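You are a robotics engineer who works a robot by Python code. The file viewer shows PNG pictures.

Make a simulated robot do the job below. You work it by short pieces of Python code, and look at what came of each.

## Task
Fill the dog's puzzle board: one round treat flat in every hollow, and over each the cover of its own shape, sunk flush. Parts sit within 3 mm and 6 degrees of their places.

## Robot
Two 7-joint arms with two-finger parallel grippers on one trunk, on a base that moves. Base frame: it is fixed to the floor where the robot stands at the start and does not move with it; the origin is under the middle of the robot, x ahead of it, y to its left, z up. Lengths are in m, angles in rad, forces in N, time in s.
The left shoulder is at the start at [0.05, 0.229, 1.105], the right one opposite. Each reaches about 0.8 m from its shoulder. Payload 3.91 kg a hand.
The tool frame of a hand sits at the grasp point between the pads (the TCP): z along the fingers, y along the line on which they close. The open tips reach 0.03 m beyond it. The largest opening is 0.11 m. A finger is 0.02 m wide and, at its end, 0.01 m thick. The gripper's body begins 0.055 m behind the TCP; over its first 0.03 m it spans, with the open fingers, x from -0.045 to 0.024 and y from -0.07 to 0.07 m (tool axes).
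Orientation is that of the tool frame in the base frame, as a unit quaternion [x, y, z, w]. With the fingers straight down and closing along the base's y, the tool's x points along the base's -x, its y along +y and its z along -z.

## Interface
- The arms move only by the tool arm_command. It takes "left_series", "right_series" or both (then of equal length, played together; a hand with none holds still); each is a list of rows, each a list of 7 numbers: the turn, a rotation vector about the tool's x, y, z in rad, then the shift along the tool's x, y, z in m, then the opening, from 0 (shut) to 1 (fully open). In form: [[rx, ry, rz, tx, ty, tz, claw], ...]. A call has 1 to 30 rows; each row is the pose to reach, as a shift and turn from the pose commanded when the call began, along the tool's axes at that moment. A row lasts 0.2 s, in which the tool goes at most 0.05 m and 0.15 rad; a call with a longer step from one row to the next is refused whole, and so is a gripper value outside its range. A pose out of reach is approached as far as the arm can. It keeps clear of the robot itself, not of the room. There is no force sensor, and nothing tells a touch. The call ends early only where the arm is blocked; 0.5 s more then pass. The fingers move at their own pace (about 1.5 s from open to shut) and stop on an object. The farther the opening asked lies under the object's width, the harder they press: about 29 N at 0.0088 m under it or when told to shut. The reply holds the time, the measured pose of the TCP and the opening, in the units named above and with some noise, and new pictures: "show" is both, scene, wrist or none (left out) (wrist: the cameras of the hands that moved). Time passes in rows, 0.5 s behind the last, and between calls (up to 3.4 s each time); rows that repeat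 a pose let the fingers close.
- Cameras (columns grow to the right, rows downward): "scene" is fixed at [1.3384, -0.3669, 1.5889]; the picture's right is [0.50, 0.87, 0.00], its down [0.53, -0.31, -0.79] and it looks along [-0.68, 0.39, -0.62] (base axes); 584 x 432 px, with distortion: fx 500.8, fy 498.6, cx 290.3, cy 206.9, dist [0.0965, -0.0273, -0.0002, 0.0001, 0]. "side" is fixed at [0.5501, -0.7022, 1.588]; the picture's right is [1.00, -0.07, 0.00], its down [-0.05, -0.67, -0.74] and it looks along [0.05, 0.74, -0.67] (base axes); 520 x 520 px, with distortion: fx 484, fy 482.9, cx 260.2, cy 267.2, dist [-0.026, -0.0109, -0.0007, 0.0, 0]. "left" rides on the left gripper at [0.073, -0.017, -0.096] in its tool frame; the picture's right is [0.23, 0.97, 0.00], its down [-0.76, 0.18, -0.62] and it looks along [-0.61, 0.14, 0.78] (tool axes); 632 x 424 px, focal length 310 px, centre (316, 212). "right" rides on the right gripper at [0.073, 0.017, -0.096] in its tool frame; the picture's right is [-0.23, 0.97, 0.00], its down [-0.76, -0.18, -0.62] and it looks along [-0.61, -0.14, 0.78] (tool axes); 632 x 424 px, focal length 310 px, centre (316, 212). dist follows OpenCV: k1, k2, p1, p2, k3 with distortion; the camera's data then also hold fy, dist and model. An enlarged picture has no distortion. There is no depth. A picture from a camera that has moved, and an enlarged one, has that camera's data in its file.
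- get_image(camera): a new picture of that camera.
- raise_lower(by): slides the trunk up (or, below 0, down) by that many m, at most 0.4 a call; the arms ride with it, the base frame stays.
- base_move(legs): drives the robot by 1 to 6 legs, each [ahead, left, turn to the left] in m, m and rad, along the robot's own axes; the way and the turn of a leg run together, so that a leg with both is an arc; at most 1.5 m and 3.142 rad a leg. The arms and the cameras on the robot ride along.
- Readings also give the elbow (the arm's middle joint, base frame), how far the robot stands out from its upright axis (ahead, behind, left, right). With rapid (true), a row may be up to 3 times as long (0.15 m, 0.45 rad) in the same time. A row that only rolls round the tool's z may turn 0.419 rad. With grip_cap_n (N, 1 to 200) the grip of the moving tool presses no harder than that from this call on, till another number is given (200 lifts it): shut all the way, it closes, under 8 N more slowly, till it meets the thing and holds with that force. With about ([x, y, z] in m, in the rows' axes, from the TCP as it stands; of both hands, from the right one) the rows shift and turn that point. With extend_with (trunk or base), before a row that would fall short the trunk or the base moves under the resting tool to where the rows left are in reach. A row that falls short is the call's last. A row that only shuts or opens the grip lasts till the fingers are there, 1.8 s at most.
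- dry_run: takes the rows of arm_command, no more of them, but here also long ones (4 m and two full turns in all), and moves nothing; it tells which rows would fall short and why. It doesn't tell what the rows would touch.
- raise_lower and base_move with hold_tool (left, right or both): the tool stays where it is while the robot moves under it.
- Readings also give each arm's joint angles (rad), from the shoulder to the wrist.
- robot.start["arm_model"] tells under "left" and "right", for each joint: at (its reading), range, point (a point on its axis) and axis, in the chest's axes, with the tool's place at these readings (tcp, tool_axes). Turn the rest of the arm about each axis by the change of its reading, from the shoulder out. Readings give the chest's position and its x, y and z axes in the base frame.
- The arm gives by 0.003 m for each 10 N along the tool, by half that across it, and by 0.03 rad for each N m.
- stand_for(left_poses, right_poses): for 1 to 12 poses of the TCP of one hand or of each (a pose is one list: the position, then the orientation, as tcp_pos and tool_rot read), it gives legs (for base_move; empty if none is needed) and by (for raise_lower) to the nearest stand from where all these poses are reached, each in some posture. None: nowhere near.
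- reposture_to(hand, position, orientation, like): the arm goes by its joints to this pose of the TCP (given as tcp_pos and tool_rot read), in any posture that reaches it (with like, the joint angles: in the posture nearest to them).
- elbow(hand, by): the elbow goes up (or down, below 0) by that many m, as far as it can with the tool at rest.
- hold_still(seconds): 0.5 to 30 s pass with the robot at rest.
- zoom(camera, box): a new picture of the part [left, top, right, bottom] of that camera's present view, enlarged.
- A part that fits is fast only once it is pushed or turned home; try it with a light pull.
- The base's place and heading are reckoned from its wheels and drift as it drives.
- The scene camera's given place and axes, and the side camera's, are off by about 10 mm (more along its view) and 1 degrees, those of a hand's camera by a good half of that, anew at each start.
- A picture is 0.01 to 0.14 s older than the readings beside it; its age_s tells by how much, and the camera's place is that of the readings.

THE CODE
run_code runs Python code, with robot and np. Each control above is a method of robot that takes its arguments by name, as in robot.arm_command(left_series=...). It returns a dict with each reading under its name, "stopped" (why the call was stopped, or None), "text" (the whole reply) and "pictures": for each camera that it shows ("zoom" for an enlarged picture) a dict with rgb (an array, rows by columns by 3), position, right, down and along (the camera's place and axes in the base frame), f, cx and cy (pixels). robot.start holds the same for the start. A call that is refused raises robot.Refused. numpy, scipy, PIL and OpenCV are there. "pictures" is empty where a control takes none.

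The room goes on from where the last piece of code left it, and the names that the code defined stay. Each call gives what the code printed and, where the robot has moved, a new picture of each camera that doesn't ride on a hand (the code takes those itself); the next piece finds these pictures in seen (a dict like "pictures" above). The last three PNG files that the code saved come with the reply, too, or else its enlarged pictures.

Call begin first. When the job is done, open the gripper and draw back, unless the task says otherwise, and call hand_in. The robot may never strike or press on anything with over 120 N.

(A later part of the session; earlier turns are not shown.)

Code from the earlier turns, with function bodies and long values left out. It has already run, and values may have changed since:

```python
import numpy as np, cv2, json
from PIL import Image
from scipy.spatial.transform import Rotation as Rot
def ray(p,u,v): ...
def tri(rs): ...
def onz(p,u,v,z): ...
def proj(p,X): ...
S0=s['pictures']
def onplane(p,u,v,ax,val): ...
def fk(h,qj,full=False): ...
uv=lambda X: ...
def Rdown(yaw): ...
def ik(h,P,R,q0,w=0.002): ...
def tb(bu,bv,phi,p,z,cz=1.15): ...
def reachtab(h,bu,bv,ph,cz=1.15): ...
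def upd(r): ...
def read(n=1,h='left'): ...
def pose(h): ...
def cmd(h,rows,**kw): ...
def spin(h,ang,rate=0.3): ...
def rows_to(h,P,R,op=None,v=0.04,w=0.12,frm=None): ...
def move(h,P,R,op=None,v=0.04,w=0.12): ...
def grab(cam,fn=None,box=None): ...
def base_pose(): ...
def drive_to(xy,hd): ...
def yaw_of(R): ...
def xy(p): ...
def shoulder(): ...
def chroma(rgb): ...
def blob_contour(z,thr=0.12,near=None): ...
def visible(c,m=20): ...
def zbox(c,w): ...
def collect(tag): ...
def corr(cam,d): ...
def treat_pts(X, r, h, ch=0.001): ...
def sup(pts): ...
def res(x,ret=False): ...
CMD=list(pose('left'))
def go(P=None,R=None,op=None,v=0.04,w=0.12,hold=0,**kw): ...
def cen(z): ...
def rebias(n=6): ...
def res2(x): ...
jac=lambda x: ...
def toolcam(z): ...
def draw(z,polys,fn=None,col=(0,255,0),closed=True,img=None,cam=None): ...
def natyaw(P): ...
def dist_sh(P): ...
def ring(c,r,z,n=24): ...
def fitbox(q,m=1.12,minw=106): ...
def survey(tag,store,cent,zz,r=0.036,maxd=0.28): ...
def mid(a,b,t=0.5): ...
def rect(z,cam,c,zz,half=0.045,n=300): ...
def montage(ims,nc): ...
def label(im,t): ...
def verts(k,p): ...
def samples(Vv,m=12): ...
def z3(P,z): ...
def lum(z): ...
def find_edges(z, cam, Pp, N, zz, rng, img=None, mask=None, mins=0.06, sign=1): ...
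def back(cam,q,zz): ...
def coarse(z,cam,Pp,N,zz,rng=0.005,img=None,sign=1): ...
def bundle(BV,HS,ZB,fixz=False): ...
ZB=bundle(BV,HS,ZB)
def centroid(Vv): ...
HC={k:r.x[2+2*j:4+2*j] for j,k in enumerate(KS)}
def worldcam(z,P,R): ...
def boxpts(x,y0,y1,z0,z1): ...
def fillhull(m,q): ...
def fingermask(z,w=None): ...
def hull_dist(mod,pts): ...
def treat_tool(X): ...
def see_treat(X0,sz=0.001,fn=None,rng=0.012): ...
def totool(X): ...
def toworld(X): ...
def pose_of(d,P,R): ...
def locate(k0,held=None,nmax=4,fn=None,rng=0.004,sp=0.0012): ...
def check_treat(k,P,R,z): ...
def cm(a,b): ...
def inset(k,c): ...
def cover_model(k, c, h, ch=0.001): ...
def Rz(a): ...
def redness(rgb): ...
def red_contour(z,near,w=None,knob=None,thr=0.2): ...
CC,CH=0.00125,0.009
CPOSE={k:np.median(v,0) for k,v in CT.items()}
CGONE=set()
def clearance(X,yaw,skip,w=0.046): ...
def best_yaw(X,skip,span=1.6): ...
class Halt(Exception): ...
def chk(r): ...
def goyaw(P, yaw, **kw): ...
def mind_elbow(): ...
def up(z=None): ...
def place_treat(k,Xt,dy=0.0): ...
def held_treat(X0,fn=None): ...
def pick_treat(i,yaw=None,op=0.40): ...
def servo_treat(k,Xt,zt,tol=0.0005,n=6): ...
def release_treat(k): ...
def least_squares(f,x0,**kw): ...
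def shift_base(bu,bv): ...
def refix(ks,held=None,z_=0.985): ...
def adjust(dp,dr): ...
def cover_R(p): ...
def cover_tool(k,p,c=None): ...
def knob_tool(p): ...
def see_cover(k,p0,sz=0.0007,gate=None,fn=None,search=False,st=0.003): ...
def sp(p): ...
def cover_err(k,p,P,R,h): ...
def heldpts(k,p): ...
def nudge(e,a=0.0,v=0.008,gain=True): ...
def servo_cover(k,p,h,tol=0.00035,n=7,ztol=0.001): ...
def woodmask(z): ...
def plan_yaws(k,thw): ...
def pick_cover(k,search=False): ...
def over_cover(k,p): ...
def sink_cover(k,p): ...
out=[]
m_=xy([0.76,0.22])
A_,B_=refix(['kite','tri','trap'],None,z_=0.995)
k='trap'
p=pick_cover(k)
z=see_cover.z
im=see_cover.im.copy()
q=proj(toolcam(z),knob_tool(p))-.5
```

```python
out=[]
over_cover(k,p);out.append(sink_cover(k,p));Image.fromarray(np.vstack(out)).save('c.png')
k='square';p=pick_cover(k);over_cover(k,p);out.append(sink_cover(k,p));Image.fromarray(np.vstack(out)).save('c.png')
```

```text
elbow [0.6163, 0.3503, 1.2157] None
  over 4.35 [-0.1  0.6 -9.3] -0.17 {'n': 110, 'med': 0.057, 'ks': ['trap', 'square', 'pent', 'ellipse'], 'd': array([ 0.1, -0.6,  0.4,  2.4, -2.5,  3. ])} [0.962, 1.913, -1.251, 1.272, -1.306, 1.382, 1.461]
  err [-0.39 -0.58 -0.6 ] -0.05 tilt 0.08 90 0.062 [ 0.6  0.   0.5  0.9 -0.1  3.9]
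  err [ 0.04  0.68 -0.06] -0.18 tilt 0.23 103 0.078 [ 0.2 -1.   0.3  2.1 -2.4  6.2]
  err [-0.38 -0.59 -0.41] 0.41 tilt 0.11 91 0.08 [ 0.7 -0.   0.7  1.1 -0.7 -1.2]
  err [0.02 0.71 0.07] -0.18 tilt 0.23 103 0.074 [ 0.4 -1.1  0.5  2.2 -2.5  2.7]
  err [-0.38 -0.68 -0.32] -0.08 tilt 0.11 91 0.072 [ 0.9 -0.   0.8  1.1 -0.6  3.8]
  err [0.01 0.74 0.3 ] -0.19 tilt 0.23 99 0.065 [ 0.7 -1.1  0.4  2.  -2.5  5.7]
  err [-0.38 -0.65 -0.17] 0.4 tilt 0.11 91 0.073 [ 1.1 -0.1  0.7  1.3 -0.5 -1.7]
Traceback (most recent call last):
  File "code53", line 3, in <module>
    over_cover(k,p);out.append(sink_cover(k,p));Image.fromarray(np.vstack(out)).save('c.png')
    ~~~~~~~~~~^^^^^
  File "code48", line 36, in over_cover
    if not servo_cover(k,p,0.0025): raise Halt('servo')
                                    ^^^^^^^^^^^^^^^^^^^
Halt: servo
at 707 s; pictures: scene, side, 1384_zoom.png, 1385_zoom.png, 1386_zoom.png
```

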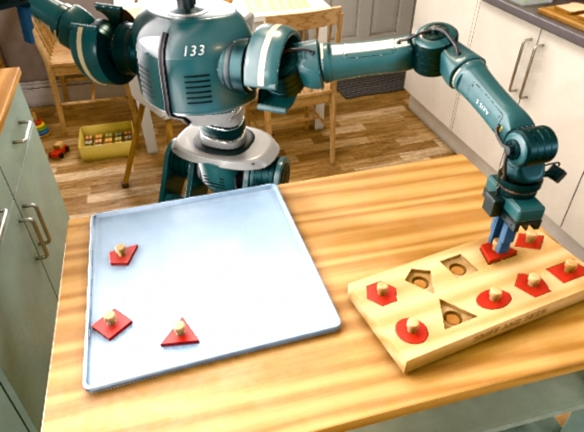

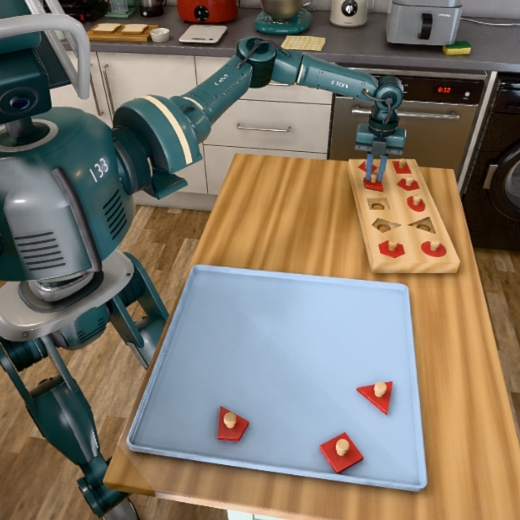

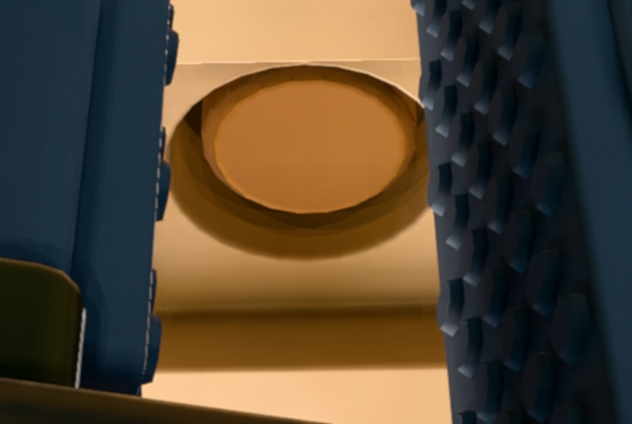

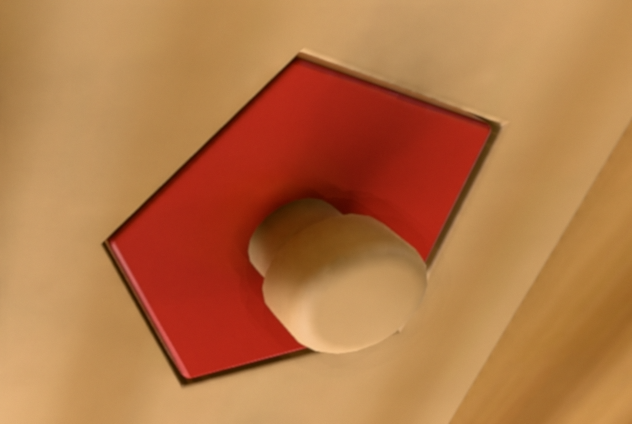

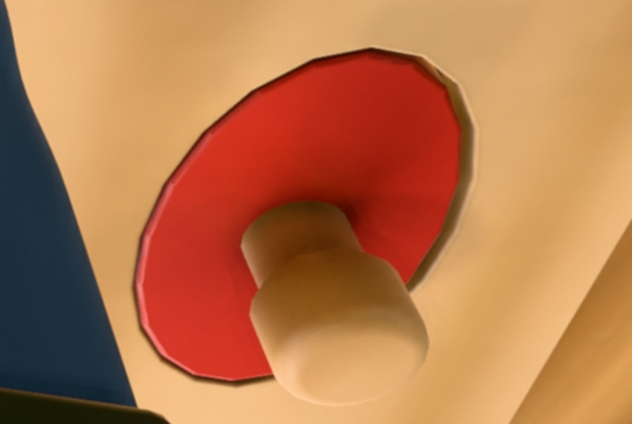

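```python
def servo_cover(k,p,h,tol=0.00035,n=7,ztol=0.001):
    led=False
    for it in range(n):
        P,R,info=locate(k,heldpts(k,p));e,a,t=cover_err(k,p,P,R,h)
        print('  err',np.round(e*1000,2),round(np.degrees(a),2),'tilt',round(t,2),info['n'],info['med'],info['d'])
        if info['med']>0.15 or info['n']<25: raise Halt('board fit')
        if np.hypot(*e[:2])<tol+0.00004*it and abs(e[2])<ztol and abs(a)<0.009: return True
        T_=CMD[0]+e*(0.9 if led else 0.5);Rn=Rz(a*0.7)@CMD[1]
        chk(go(T_+[0.002,-0.003,0.002],Rn,v=0.004));chk(go(T_,Rn,v=0.003,hold=3));led=True
    return False
out=[]
assert servo_cover(k,p,0.0025)
out.append(sink_cover(k,p));Image.fromarray(np.vstack(out)).save('c.png')
```

```text
err [ 0.4  -1.07  0.22] -0.07 tilt 0.19 90 0.055 [ 0.5  0.7  0.4  0.6 -2.3  0.3]
  err [ 0.44  0.21 -0.02] -0.08 tilt 0.18 91 0.088 [ 0.2 -0.   0.5  0.6 -2.1  1.4]
  err [ 0.45  0.18 -0.22] -0.06 tilt 0.08 90 0.089 [-0.1 -0.2  0.7  0.7 -0.2  1.9]
  err [-0.3  -0.47  0.19] -0.09 tilt 0.11 91 0.077 [ 0.3  0.3  0.5  1.  -0.8  3.2]
  err [-0.15  0.76  0.21] -0.2 tilt 0.23 103 0.075 [ 0.3 -0.6  0.3  2.4 -2.3  6.3]
  err [-1.13  0.05  0.01] 0.28 tilt 0.22 101 0.069 [ 1.4 -0.6  0.3  2.4 -2.   0.4]
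  err [ 0.62 -0.57 -0.59] -0.1 tilt 0.12 90 0.074 [ 0.7  0.1  0.9  0.2 -1.1  3.5]
Traceback (most recent call last):
  File "code54", line 13, in <module>
    assert servo_cover(k,p,0.0025)
           ~~~~~~~~~~~^^^^^^^^^^^^
AssertionError
at 720 s; pictures: scene, side, 1426_zoom.png, 1427_zoom.png, 1428_zoom.png
```

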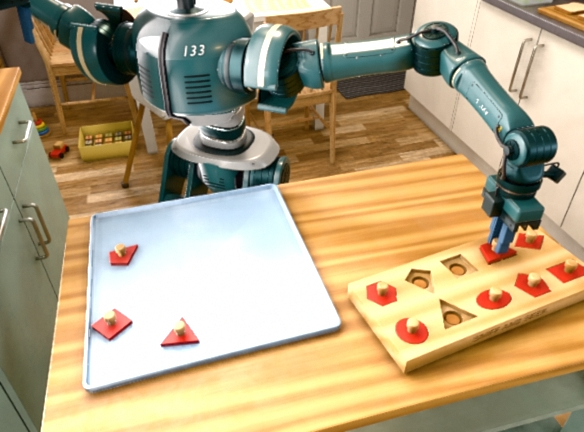

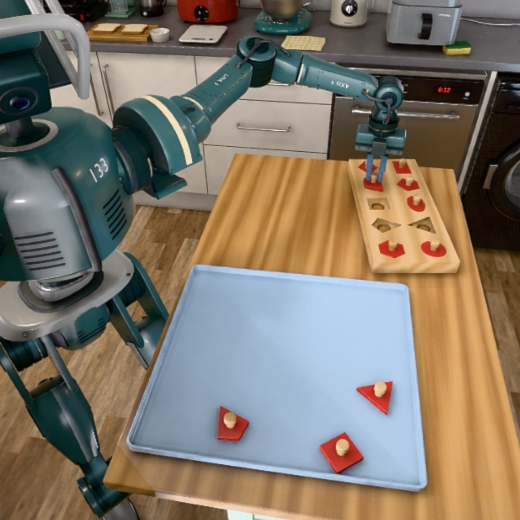

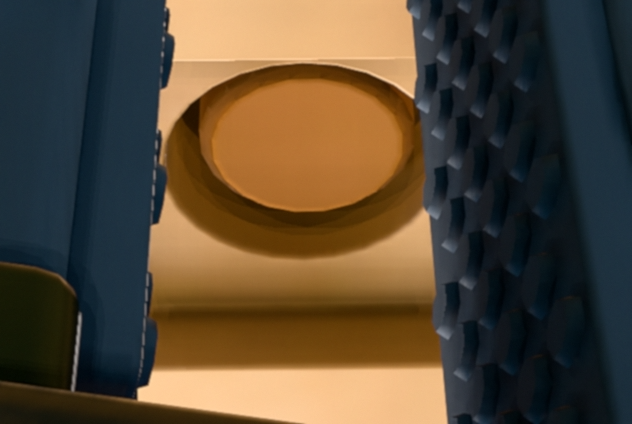

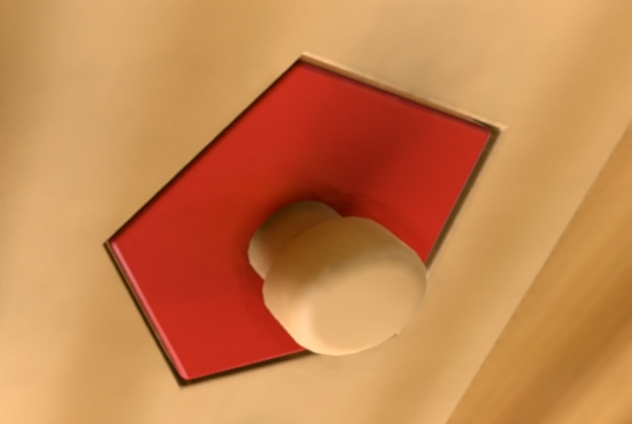

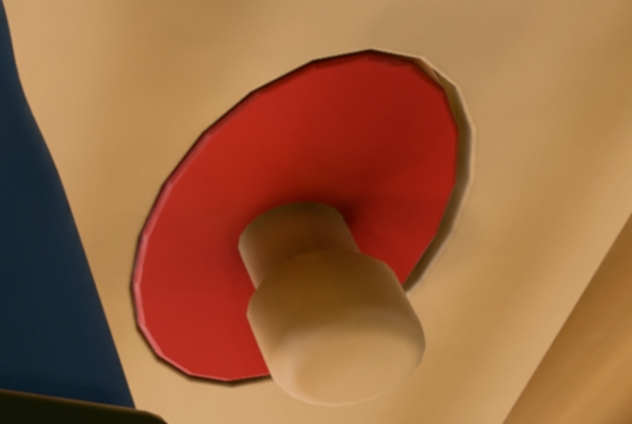

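```python
def min_gap(k,e,a):
    Vv=(z3(inset(k,CC),0)@Rz(-a).T)[:,:2]-e[:2]
    return -hull_dist(inset(k,0.0),Vv).max()
def servo_cover(k,p,h,n=10):
    for it in range(n):
        P,R,info=locate(k,heldpts(k,p));e,a,t=cover_err(k,p,P,R,h);g=min_gap(k,e,a)
        print('  err',np.round(e*1000,2),round(np.degrees(a),2),'gap',round(g*1000,2),info['n'],info['med'],info['d'])
        if info['med']>0.15 or info['n']<25: raise Halt('board fit')
        if g>0.0008-0.00002*it and abs(e[2])<0.0012: return True
        T_=CMD[0]+e*(0.5 if np.abs(e).max()<0.0015 else 0.85);Rn=Rz(a*0.5 if abs(a)>0.005 else 0)@CMD[1]
        chk(go(T_+[0.002,-0.003,0.002],Rn,v=0.004));chk(go(T_,Rn,v=0.003,hold=3))
    return False
assert servo_cover(k,p,0.0025)
out.append(sink_cover(k,p));Image.fromarray(np.vstack(out)).save('c.png')
```

```text
err [0.65 0.09 0.08] -0.09 gap 0.59 90 0.095 [ 0.2 -0.   0.8  0.4 -0.7  4.6]
  err [-0.36 -0.17  0.23] -0.09 gap 0.85 90 0.076 [ 0.9  0.2  0.6  0.6 -0.3  4.6]
  half [-0.42 -0.03  0.38] -0.07 {'n': 88, 'med': 0.071, 'ks': ['trap', 'square', 'pent', 'ellipse'], 'd': array([ 0.9,  0. ,  0.3,  0.4, -0.8,  4.2])}
  in hand ([-2.05, 0.47, 43.06], [110.39, 0.06, 0.15]) 0.068 0.93 249
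  down [-0.5   0.08 -1.78] -0.13 [ 0.9 -0.1  1.   0.9 -1.8  5.3]
at 728 s; pictures: scene, side, b.png, c.png
```

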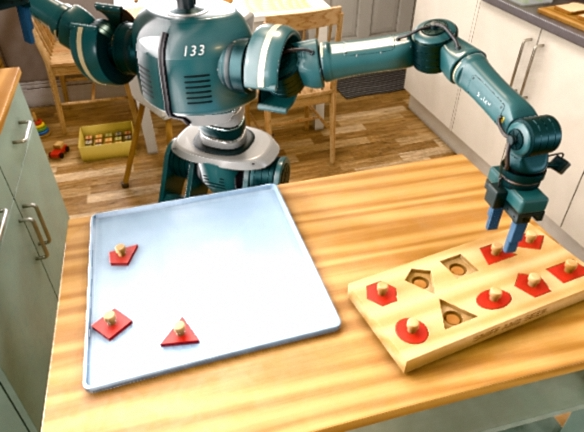

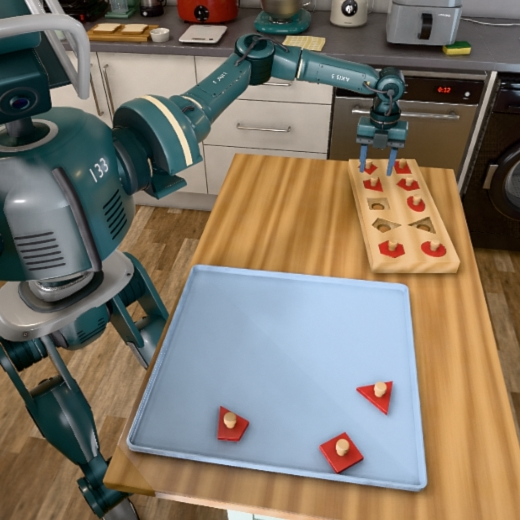

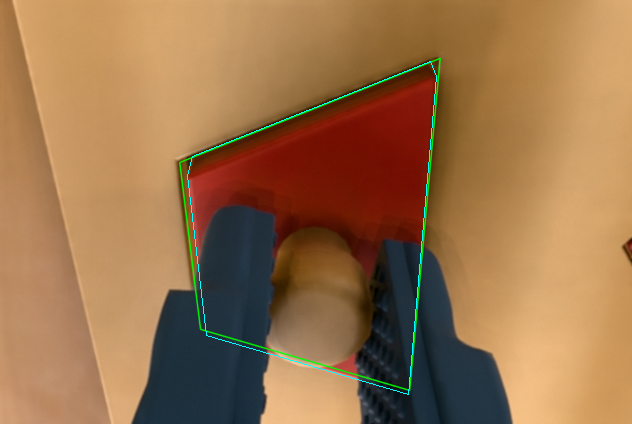

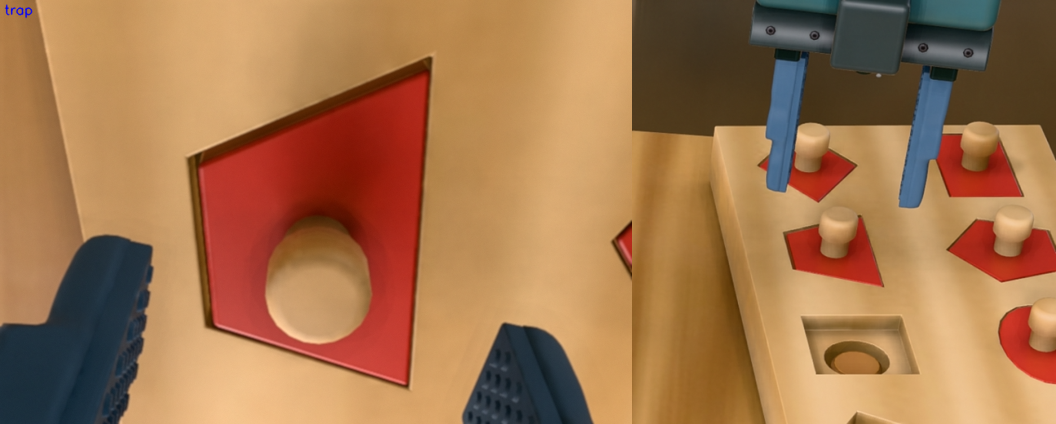

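```python
out=[]
for k in('square','tri'):
    p=pick_cover(k);over_cover(k,p);out.append(sink_cover(k,p));Image.fromarray(np.vstack(out)).save('c.png')
```

```text
square yaw 1.92 hover ([1.39, 3.15, 75.82], [-81.0, -0.01, 0.03]) 0.073 0.97 520 [1.422, 0.286, -1.299, 1.049, -1.813, 1.695, 0.387]
  low ([-1.11, 1.08, 42.76], [-81.07, -0.01, 0.02]) 0.057 0.82 411 42.2
  low ([-0.24, -0.61, 42.92], [-81.04, -0.01, 0.03]) 0.065 0.81 396 42.3
  held 0.0175 ([-0.22, -0.09, 42.82], [-80.99, -0.1, 0.11]) 0.045 0.98 324
  over 2.98 [-1.5 -0.9 -9.8] -0.11 {'n': 173, 'med': 0.049, 'ks': ['square', 'kite', 'trap', 'hex'], 'd': array([1.7, 0.7, 0.6, 1. , 1.1, 1.9])} [1.206, 1.824, -1.318, 1.452, -1.471, 1.482, 0.361]
  err [ 0.46  0.15 -0.51] -0.1 gap 0.77 166 0.051 [1.3 0.6 0.6 0.9 0.9 3.6]
  err [ 0.27 -0.    0.15] -0.11 gap 0.93 165 0.052 [1.2 0.7 0.2 1.2 0.6 3.8]
  half [0.23 0.08 0.14] -0.1 {'n': 147, 'med': 0.047, 'ks': ['square', 'kite', 'trap', 'hex'], 'd': array([1.3, 0.6, 0. , 1.3, 1.2, 3.6])}
  in hand ([-1.21, 0.04, 42.67], [-80.54, -0.23, 0.6]) 0.08 0.94 318
  down [ 0.34  0.44 -1.05] -0.09 [1.2 0.2 0.1 1.5 1.3 3.5]
  elbow [0.7206, 0.0126, 1.2096] None
tri yaw 2.31 hover ([-0.56, 2.72, 76.2], [-30.48, 0.02, 0.03]) 0.054 1.0 456 [1.735, 0.606, -1.881, 1.251, -1.374, 1.412, 0.656]
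  low ([0.09, -0.08, 43.03], [-30.62, 0.03, 0.03]) 0.063 0.93 484 41.8
  held 0.0175 ([-0.13, 0.09, 43.17], [-30.41, -0.11, 0.02]) 0.075 1.0 353
  over 2.63 [-1.6 -0.7 -9.1] -0.01 {'n': 127, 'med': 0.051, 'ks': ['tri', 'ellipse', 'circle', 'kite'], 'd': array([ 1.7,  0.7,  0.2,  1.5, -0.2,  0.2])} [1.833, 1.396, -1.899, 1.021, -1.499, 1.534, -0.019]
  err [ 0.25 -0.38 -0.59] -0.01 gap 0.79 118 0.061 [1.5 1.  0.3 1.5 0.4 0.4]
  err [ 0.61 -0.27 -0.22] -0.03 gap 0.74 118 0.059 [1.  1.1 0.2 1.4 0.2 0.8]
  err [ 0.31 -0.52  0.03] -0.03 gap 0.63 117 0.059 [1.  1.5 0.1 1.6 0.2 0.6]
  err [-0.17  0.15  0.22] -0.02 gap 1.05 106 0.053 [ 1.3  1.1 -0.1  1.4  0.2  0.6]
  half [-0.02  0.17  0.09] -0.01 {'n': 104, 'med': 0.058, 'ks': ['tri', 'ellipse', 'circle', 'kite'], 'd': array([ 1.2,  1.1, -0.2,  1.9,  0.3,  0.3])}
  in hand ([-1.22, 0.02, 43.19], [-30.44, 0.03, 0.08]) 0.059 0.84 347
  down [ 0.44  0.66 -1.18] -0.03 [ 0.7  0.6 -0.   2.   0.1  0.7]
at 784 s; pictures: scene, side, a.png, b.png, c.png
```

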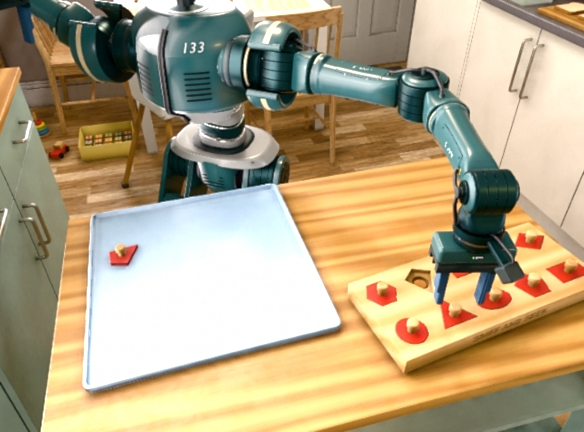

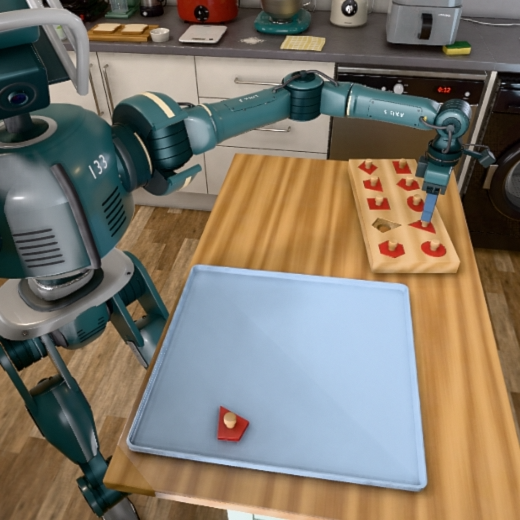

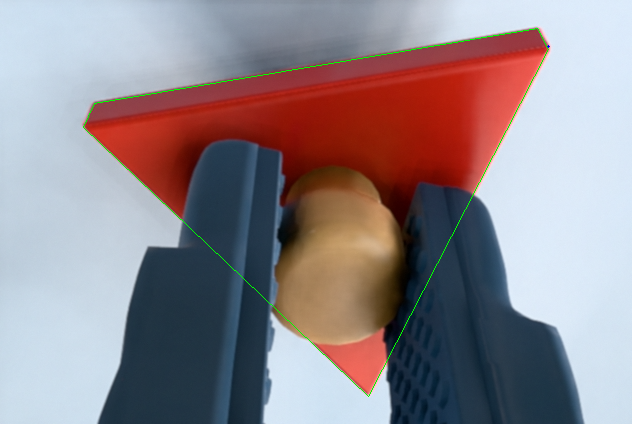

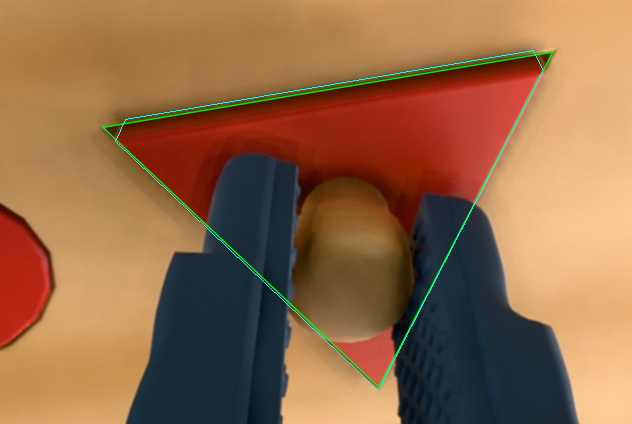

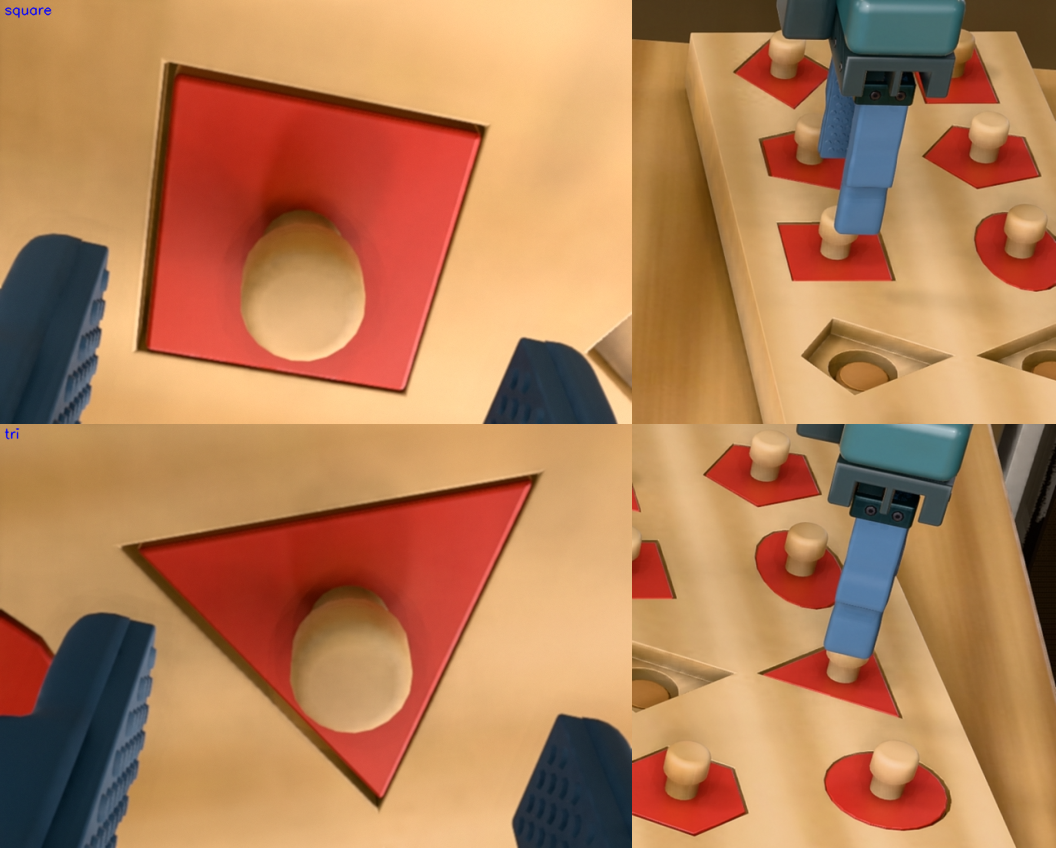

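```python
k='kite';p=pick_cover(k);over_cover(k,p);Image.fromarray(sink_cover(k,p)).save('c.png')
```

```text
kite yaw 0.13 hover ([4.68, 1.39, 75.27], [111.93, -0.01, 0.0]) 0.084 0.73 421 [1.698, 0.33, -1.756, 1.681, -1.466, 1.415, -0.796]
  low ([-0.34, -1.12, 43.08], [112.0, -0.01, 0.01]) 0.054 0.87 331 42.7
  low ([0.48, -0.49, 43.06], [111.94, -0.01, 0.01]) 0.054 0.88 337 42.7
  held 0.0178 ([-0.03, -0.26, 42.97], [111.87, -0.12, 0.09]) 0.049 1.0 312
  elbow [0.6601, 0.318, 1.1582] None
  over 4.33 [-1.1  0.2 -8.9] -0.22 {'n': 65, 'med': 0.041, 'ks': ['kite', 'square', 'hex', 'tri'], 'd': array([ 1.3, -0.4, -0.2,  1.7, -1.1,  3.9])} [1.768, 1.693, -1.758, 1.557, -1.595, 1.581, 1.939]
  err [ 0.02 -0.52 -1.11] -0.15 gap 0.75 42 0.015 [ 1.3  0.2  0.5 -0.  -0.5  6.5]
  err [-0.1  -0.4  -0.05] -0.16 gap 0.78 42 0.011 [ 1.4  0.3 -0.1  0.2 -0.7  6.6]
  err [ 0.13  0.11 -0.6 ] -0.22 gap 1.02 49 0.026 [ 1.2 -0.   0.5  1.5 -1.4  7.7]
  half [-0.04  0.18  0.35] -0.14 {'n': 41, 'med': 0.006, 'ks': ['kite', 'square', 'hex', 'tri'], 'd': array([ 1.4, -0. ,  0.2,  0.1, -0.4,  6.3])}
  in hand ([-2.05, -0.08, 42.98], [111.82, 0.07, -0.04]) 0.058 0.84 290
  down [-0.03  0.14 -0.99] -0.17 [ 1.4 -0.   0.2  0.2 -0.9  6.8]
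at 820 s; pictures: scene, side, a.png, b.png, c.png
```

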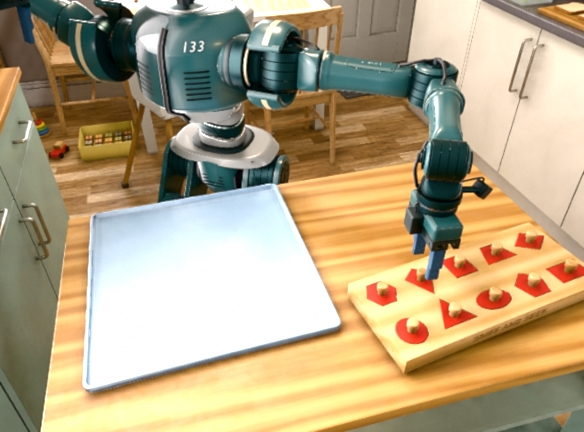

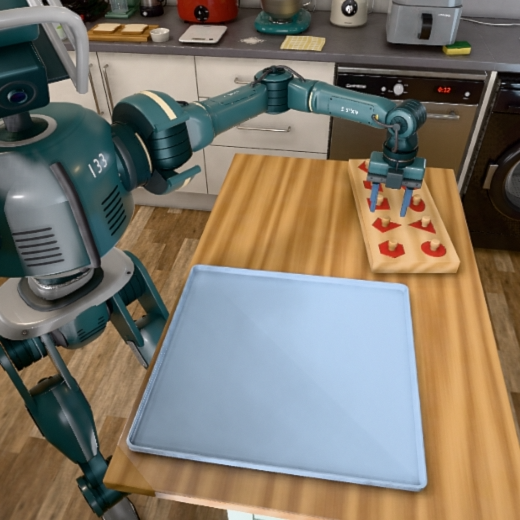

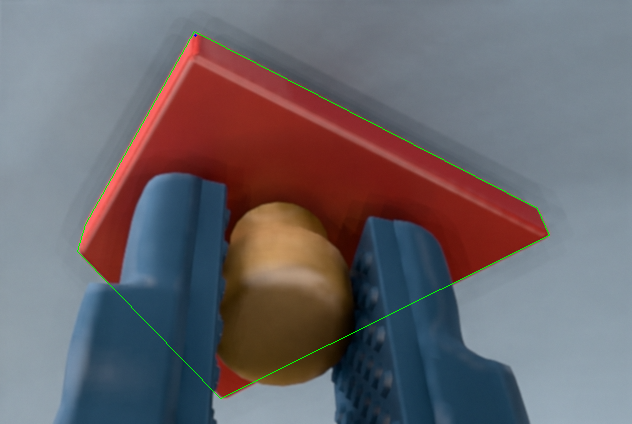

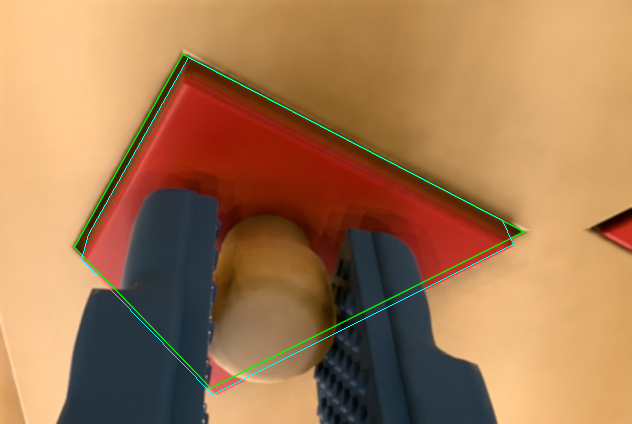

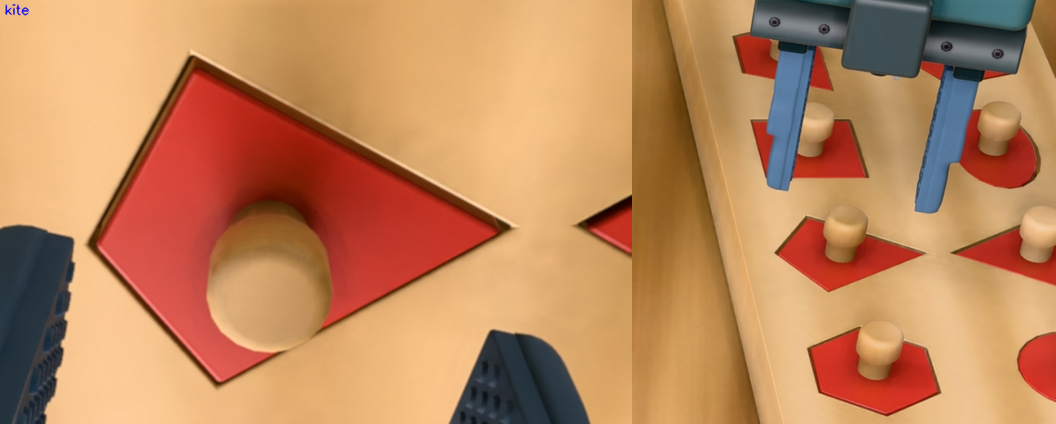

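```python
up(1.04);go(op=1.0)
m_=np.array([0.73,0.02]);goyaw([*m_,1.05],natyaw(m_));mind_elbow()
R=Rdown(0.75)@Rot.from_rotvec([0,-0.55,0]).as_matrix()
goyaw([*m_,1.05],0.75+0.6);chk(go([0.76,-0.02,1.02],R,hold=3))
pf=grab('left');cam=worldcam(pf,CMD[0],CMD[1])
ims=[]
for grp in (['hex','kite','circle','tri'],['square','trap','ellipse','pent','rhomb','rect']):
    q=proj(cam,np.vstack([ring(HC[k],0.04,h) for k in grp for h in(ZB,ZB+0.022)]));ims.append(grab('left',None,fitbox(np.clip(q,[0,0],[632,424]),1.02))['rgb'])
Image.fromarray(np.hstack(ims)).save('a.png')
Image.fromarray(np.hstack([grab('side',None,b)['rgb'] for b in([345,145,440,240],[362,185,457,280])])).save('b.png')
Image.fromarray(np.hstack([grab('scene',None,b)['rgb'] for b in([355,250,500,357],[445,215,584,318])])).save('c.png')
```

```text
elbow [0.6723, 0.3073, 1.1672] None
at 832 s; pictures: scene, side, a.png, b.png, c.png
```

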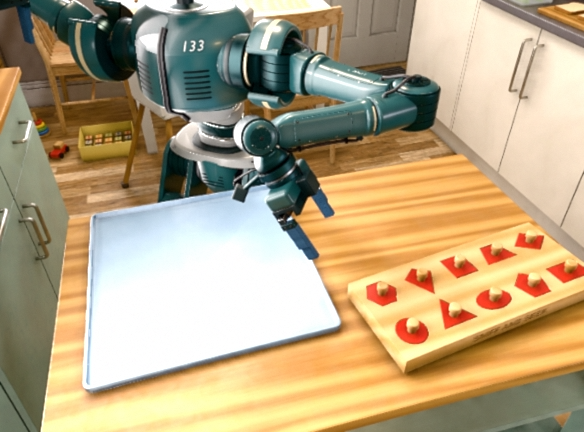

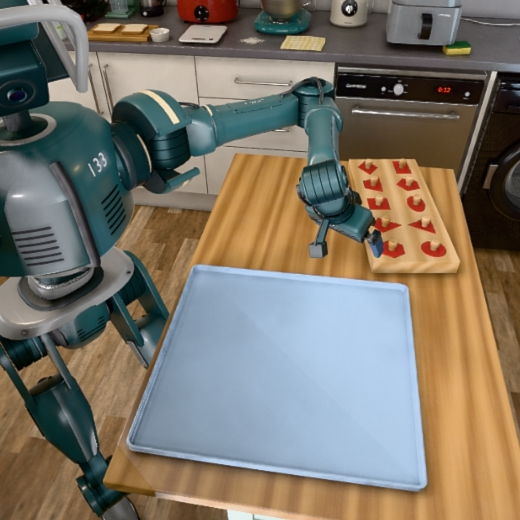

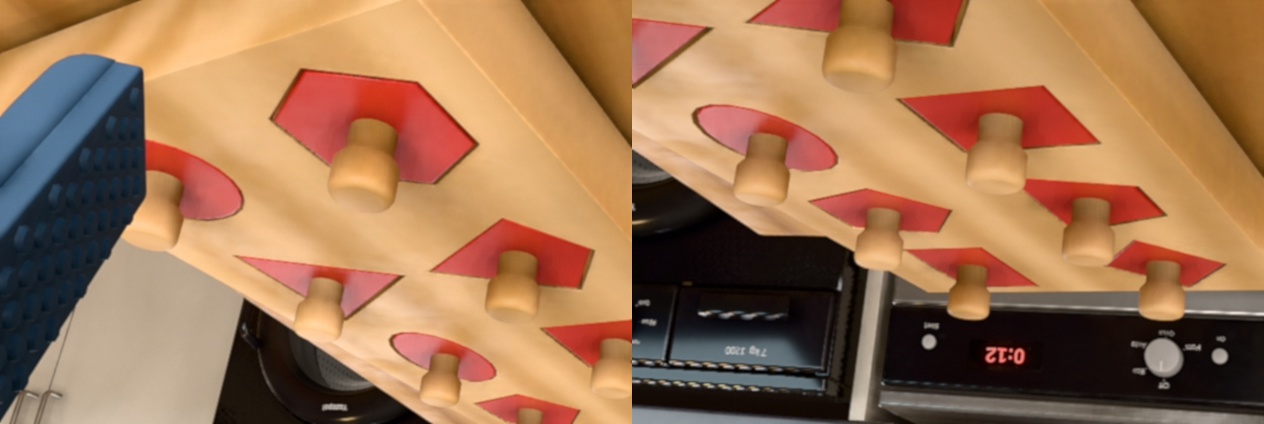

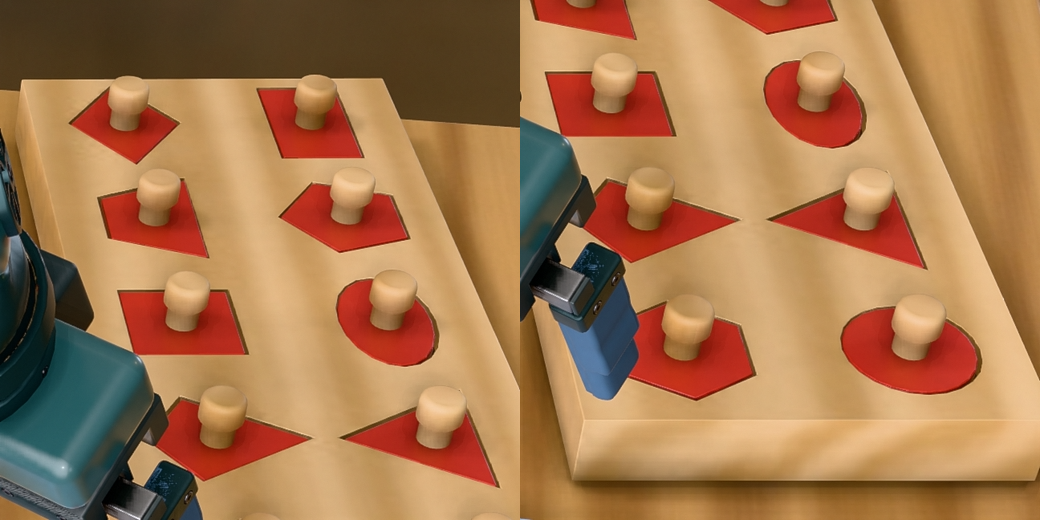

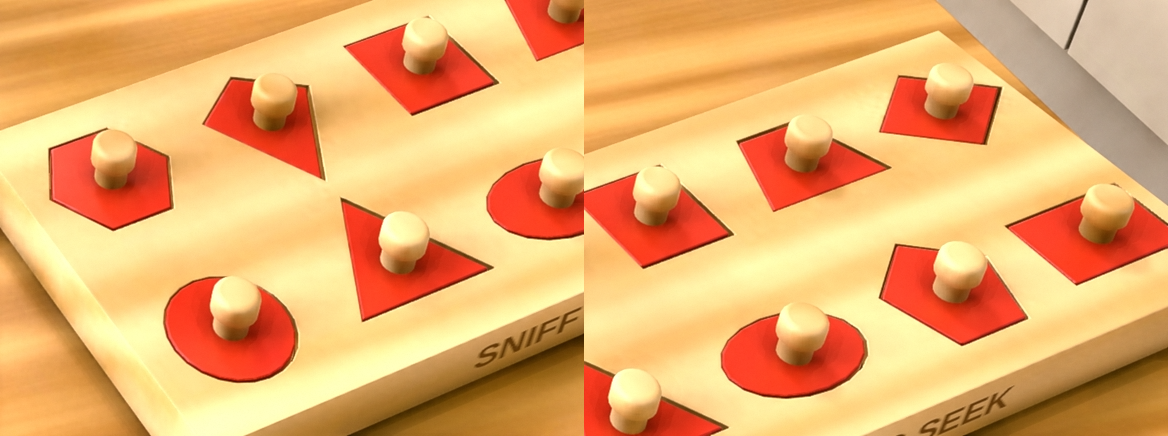

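```python
r=chk(go([0.64,-0.16,1.16],Rdown(1.6),hold=3));print(r['left_tcp_pos'],r['left_width'],r['right_width'])
sc=grab('scene')
a=cv2.cvtColor(S0['scene']['rgb'],cv2.COLOR_RGB2GRAY).astype(np.float32);b=cv2.cvtColor(sc['rgb'],cv2.COLOR_RGB2GRAY).astype(np.float32)
for nm,(x0,y0,x1,y1) in {'board corner':(385,350,430,385),'board text':(465,310,535,345),'tray corner':(75,365,100,400),'tray corner 2':(315,305,350,345)}.items():
    m=cv2.matchTemplate(b[y0-4:y1+4,x0-4:x1+4],a[y0:y1,x0:x1],cv2.TM_CCOEFF_NORMED);print(nm,np.array(np.unravel_index(m.argmax(),m.shape))-4,round(float(m.max()),3))
grab('side','a.png',[335,140,475,280]);
```

```text
[0.6403, -0.1583, 1.16] 0.1097 0.11
board corner [0 0] 0.994
board text [0 0] 0.99
tray corner [0 0] 0.997
tray corner 2 [0 0] 0.993
at 835 s; pictures: scene, side, a.png
```

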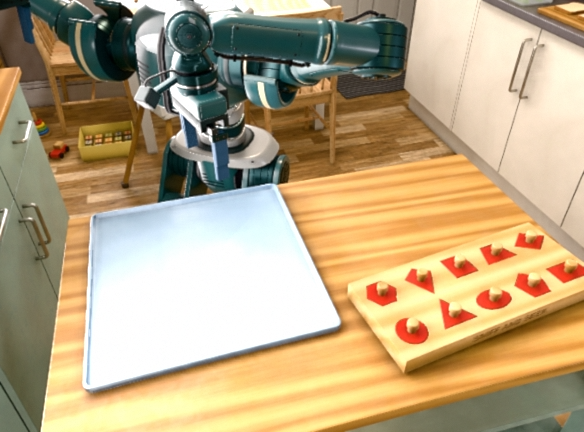

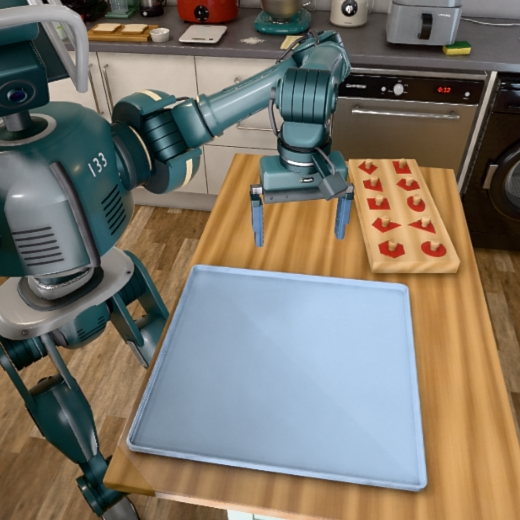

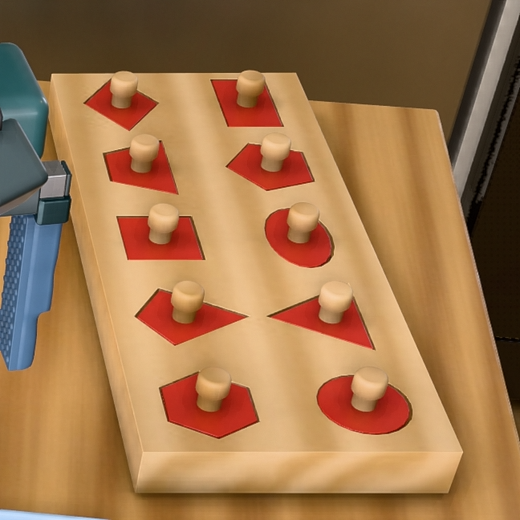

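Request:
hand_in()

```text
Handed in.
```

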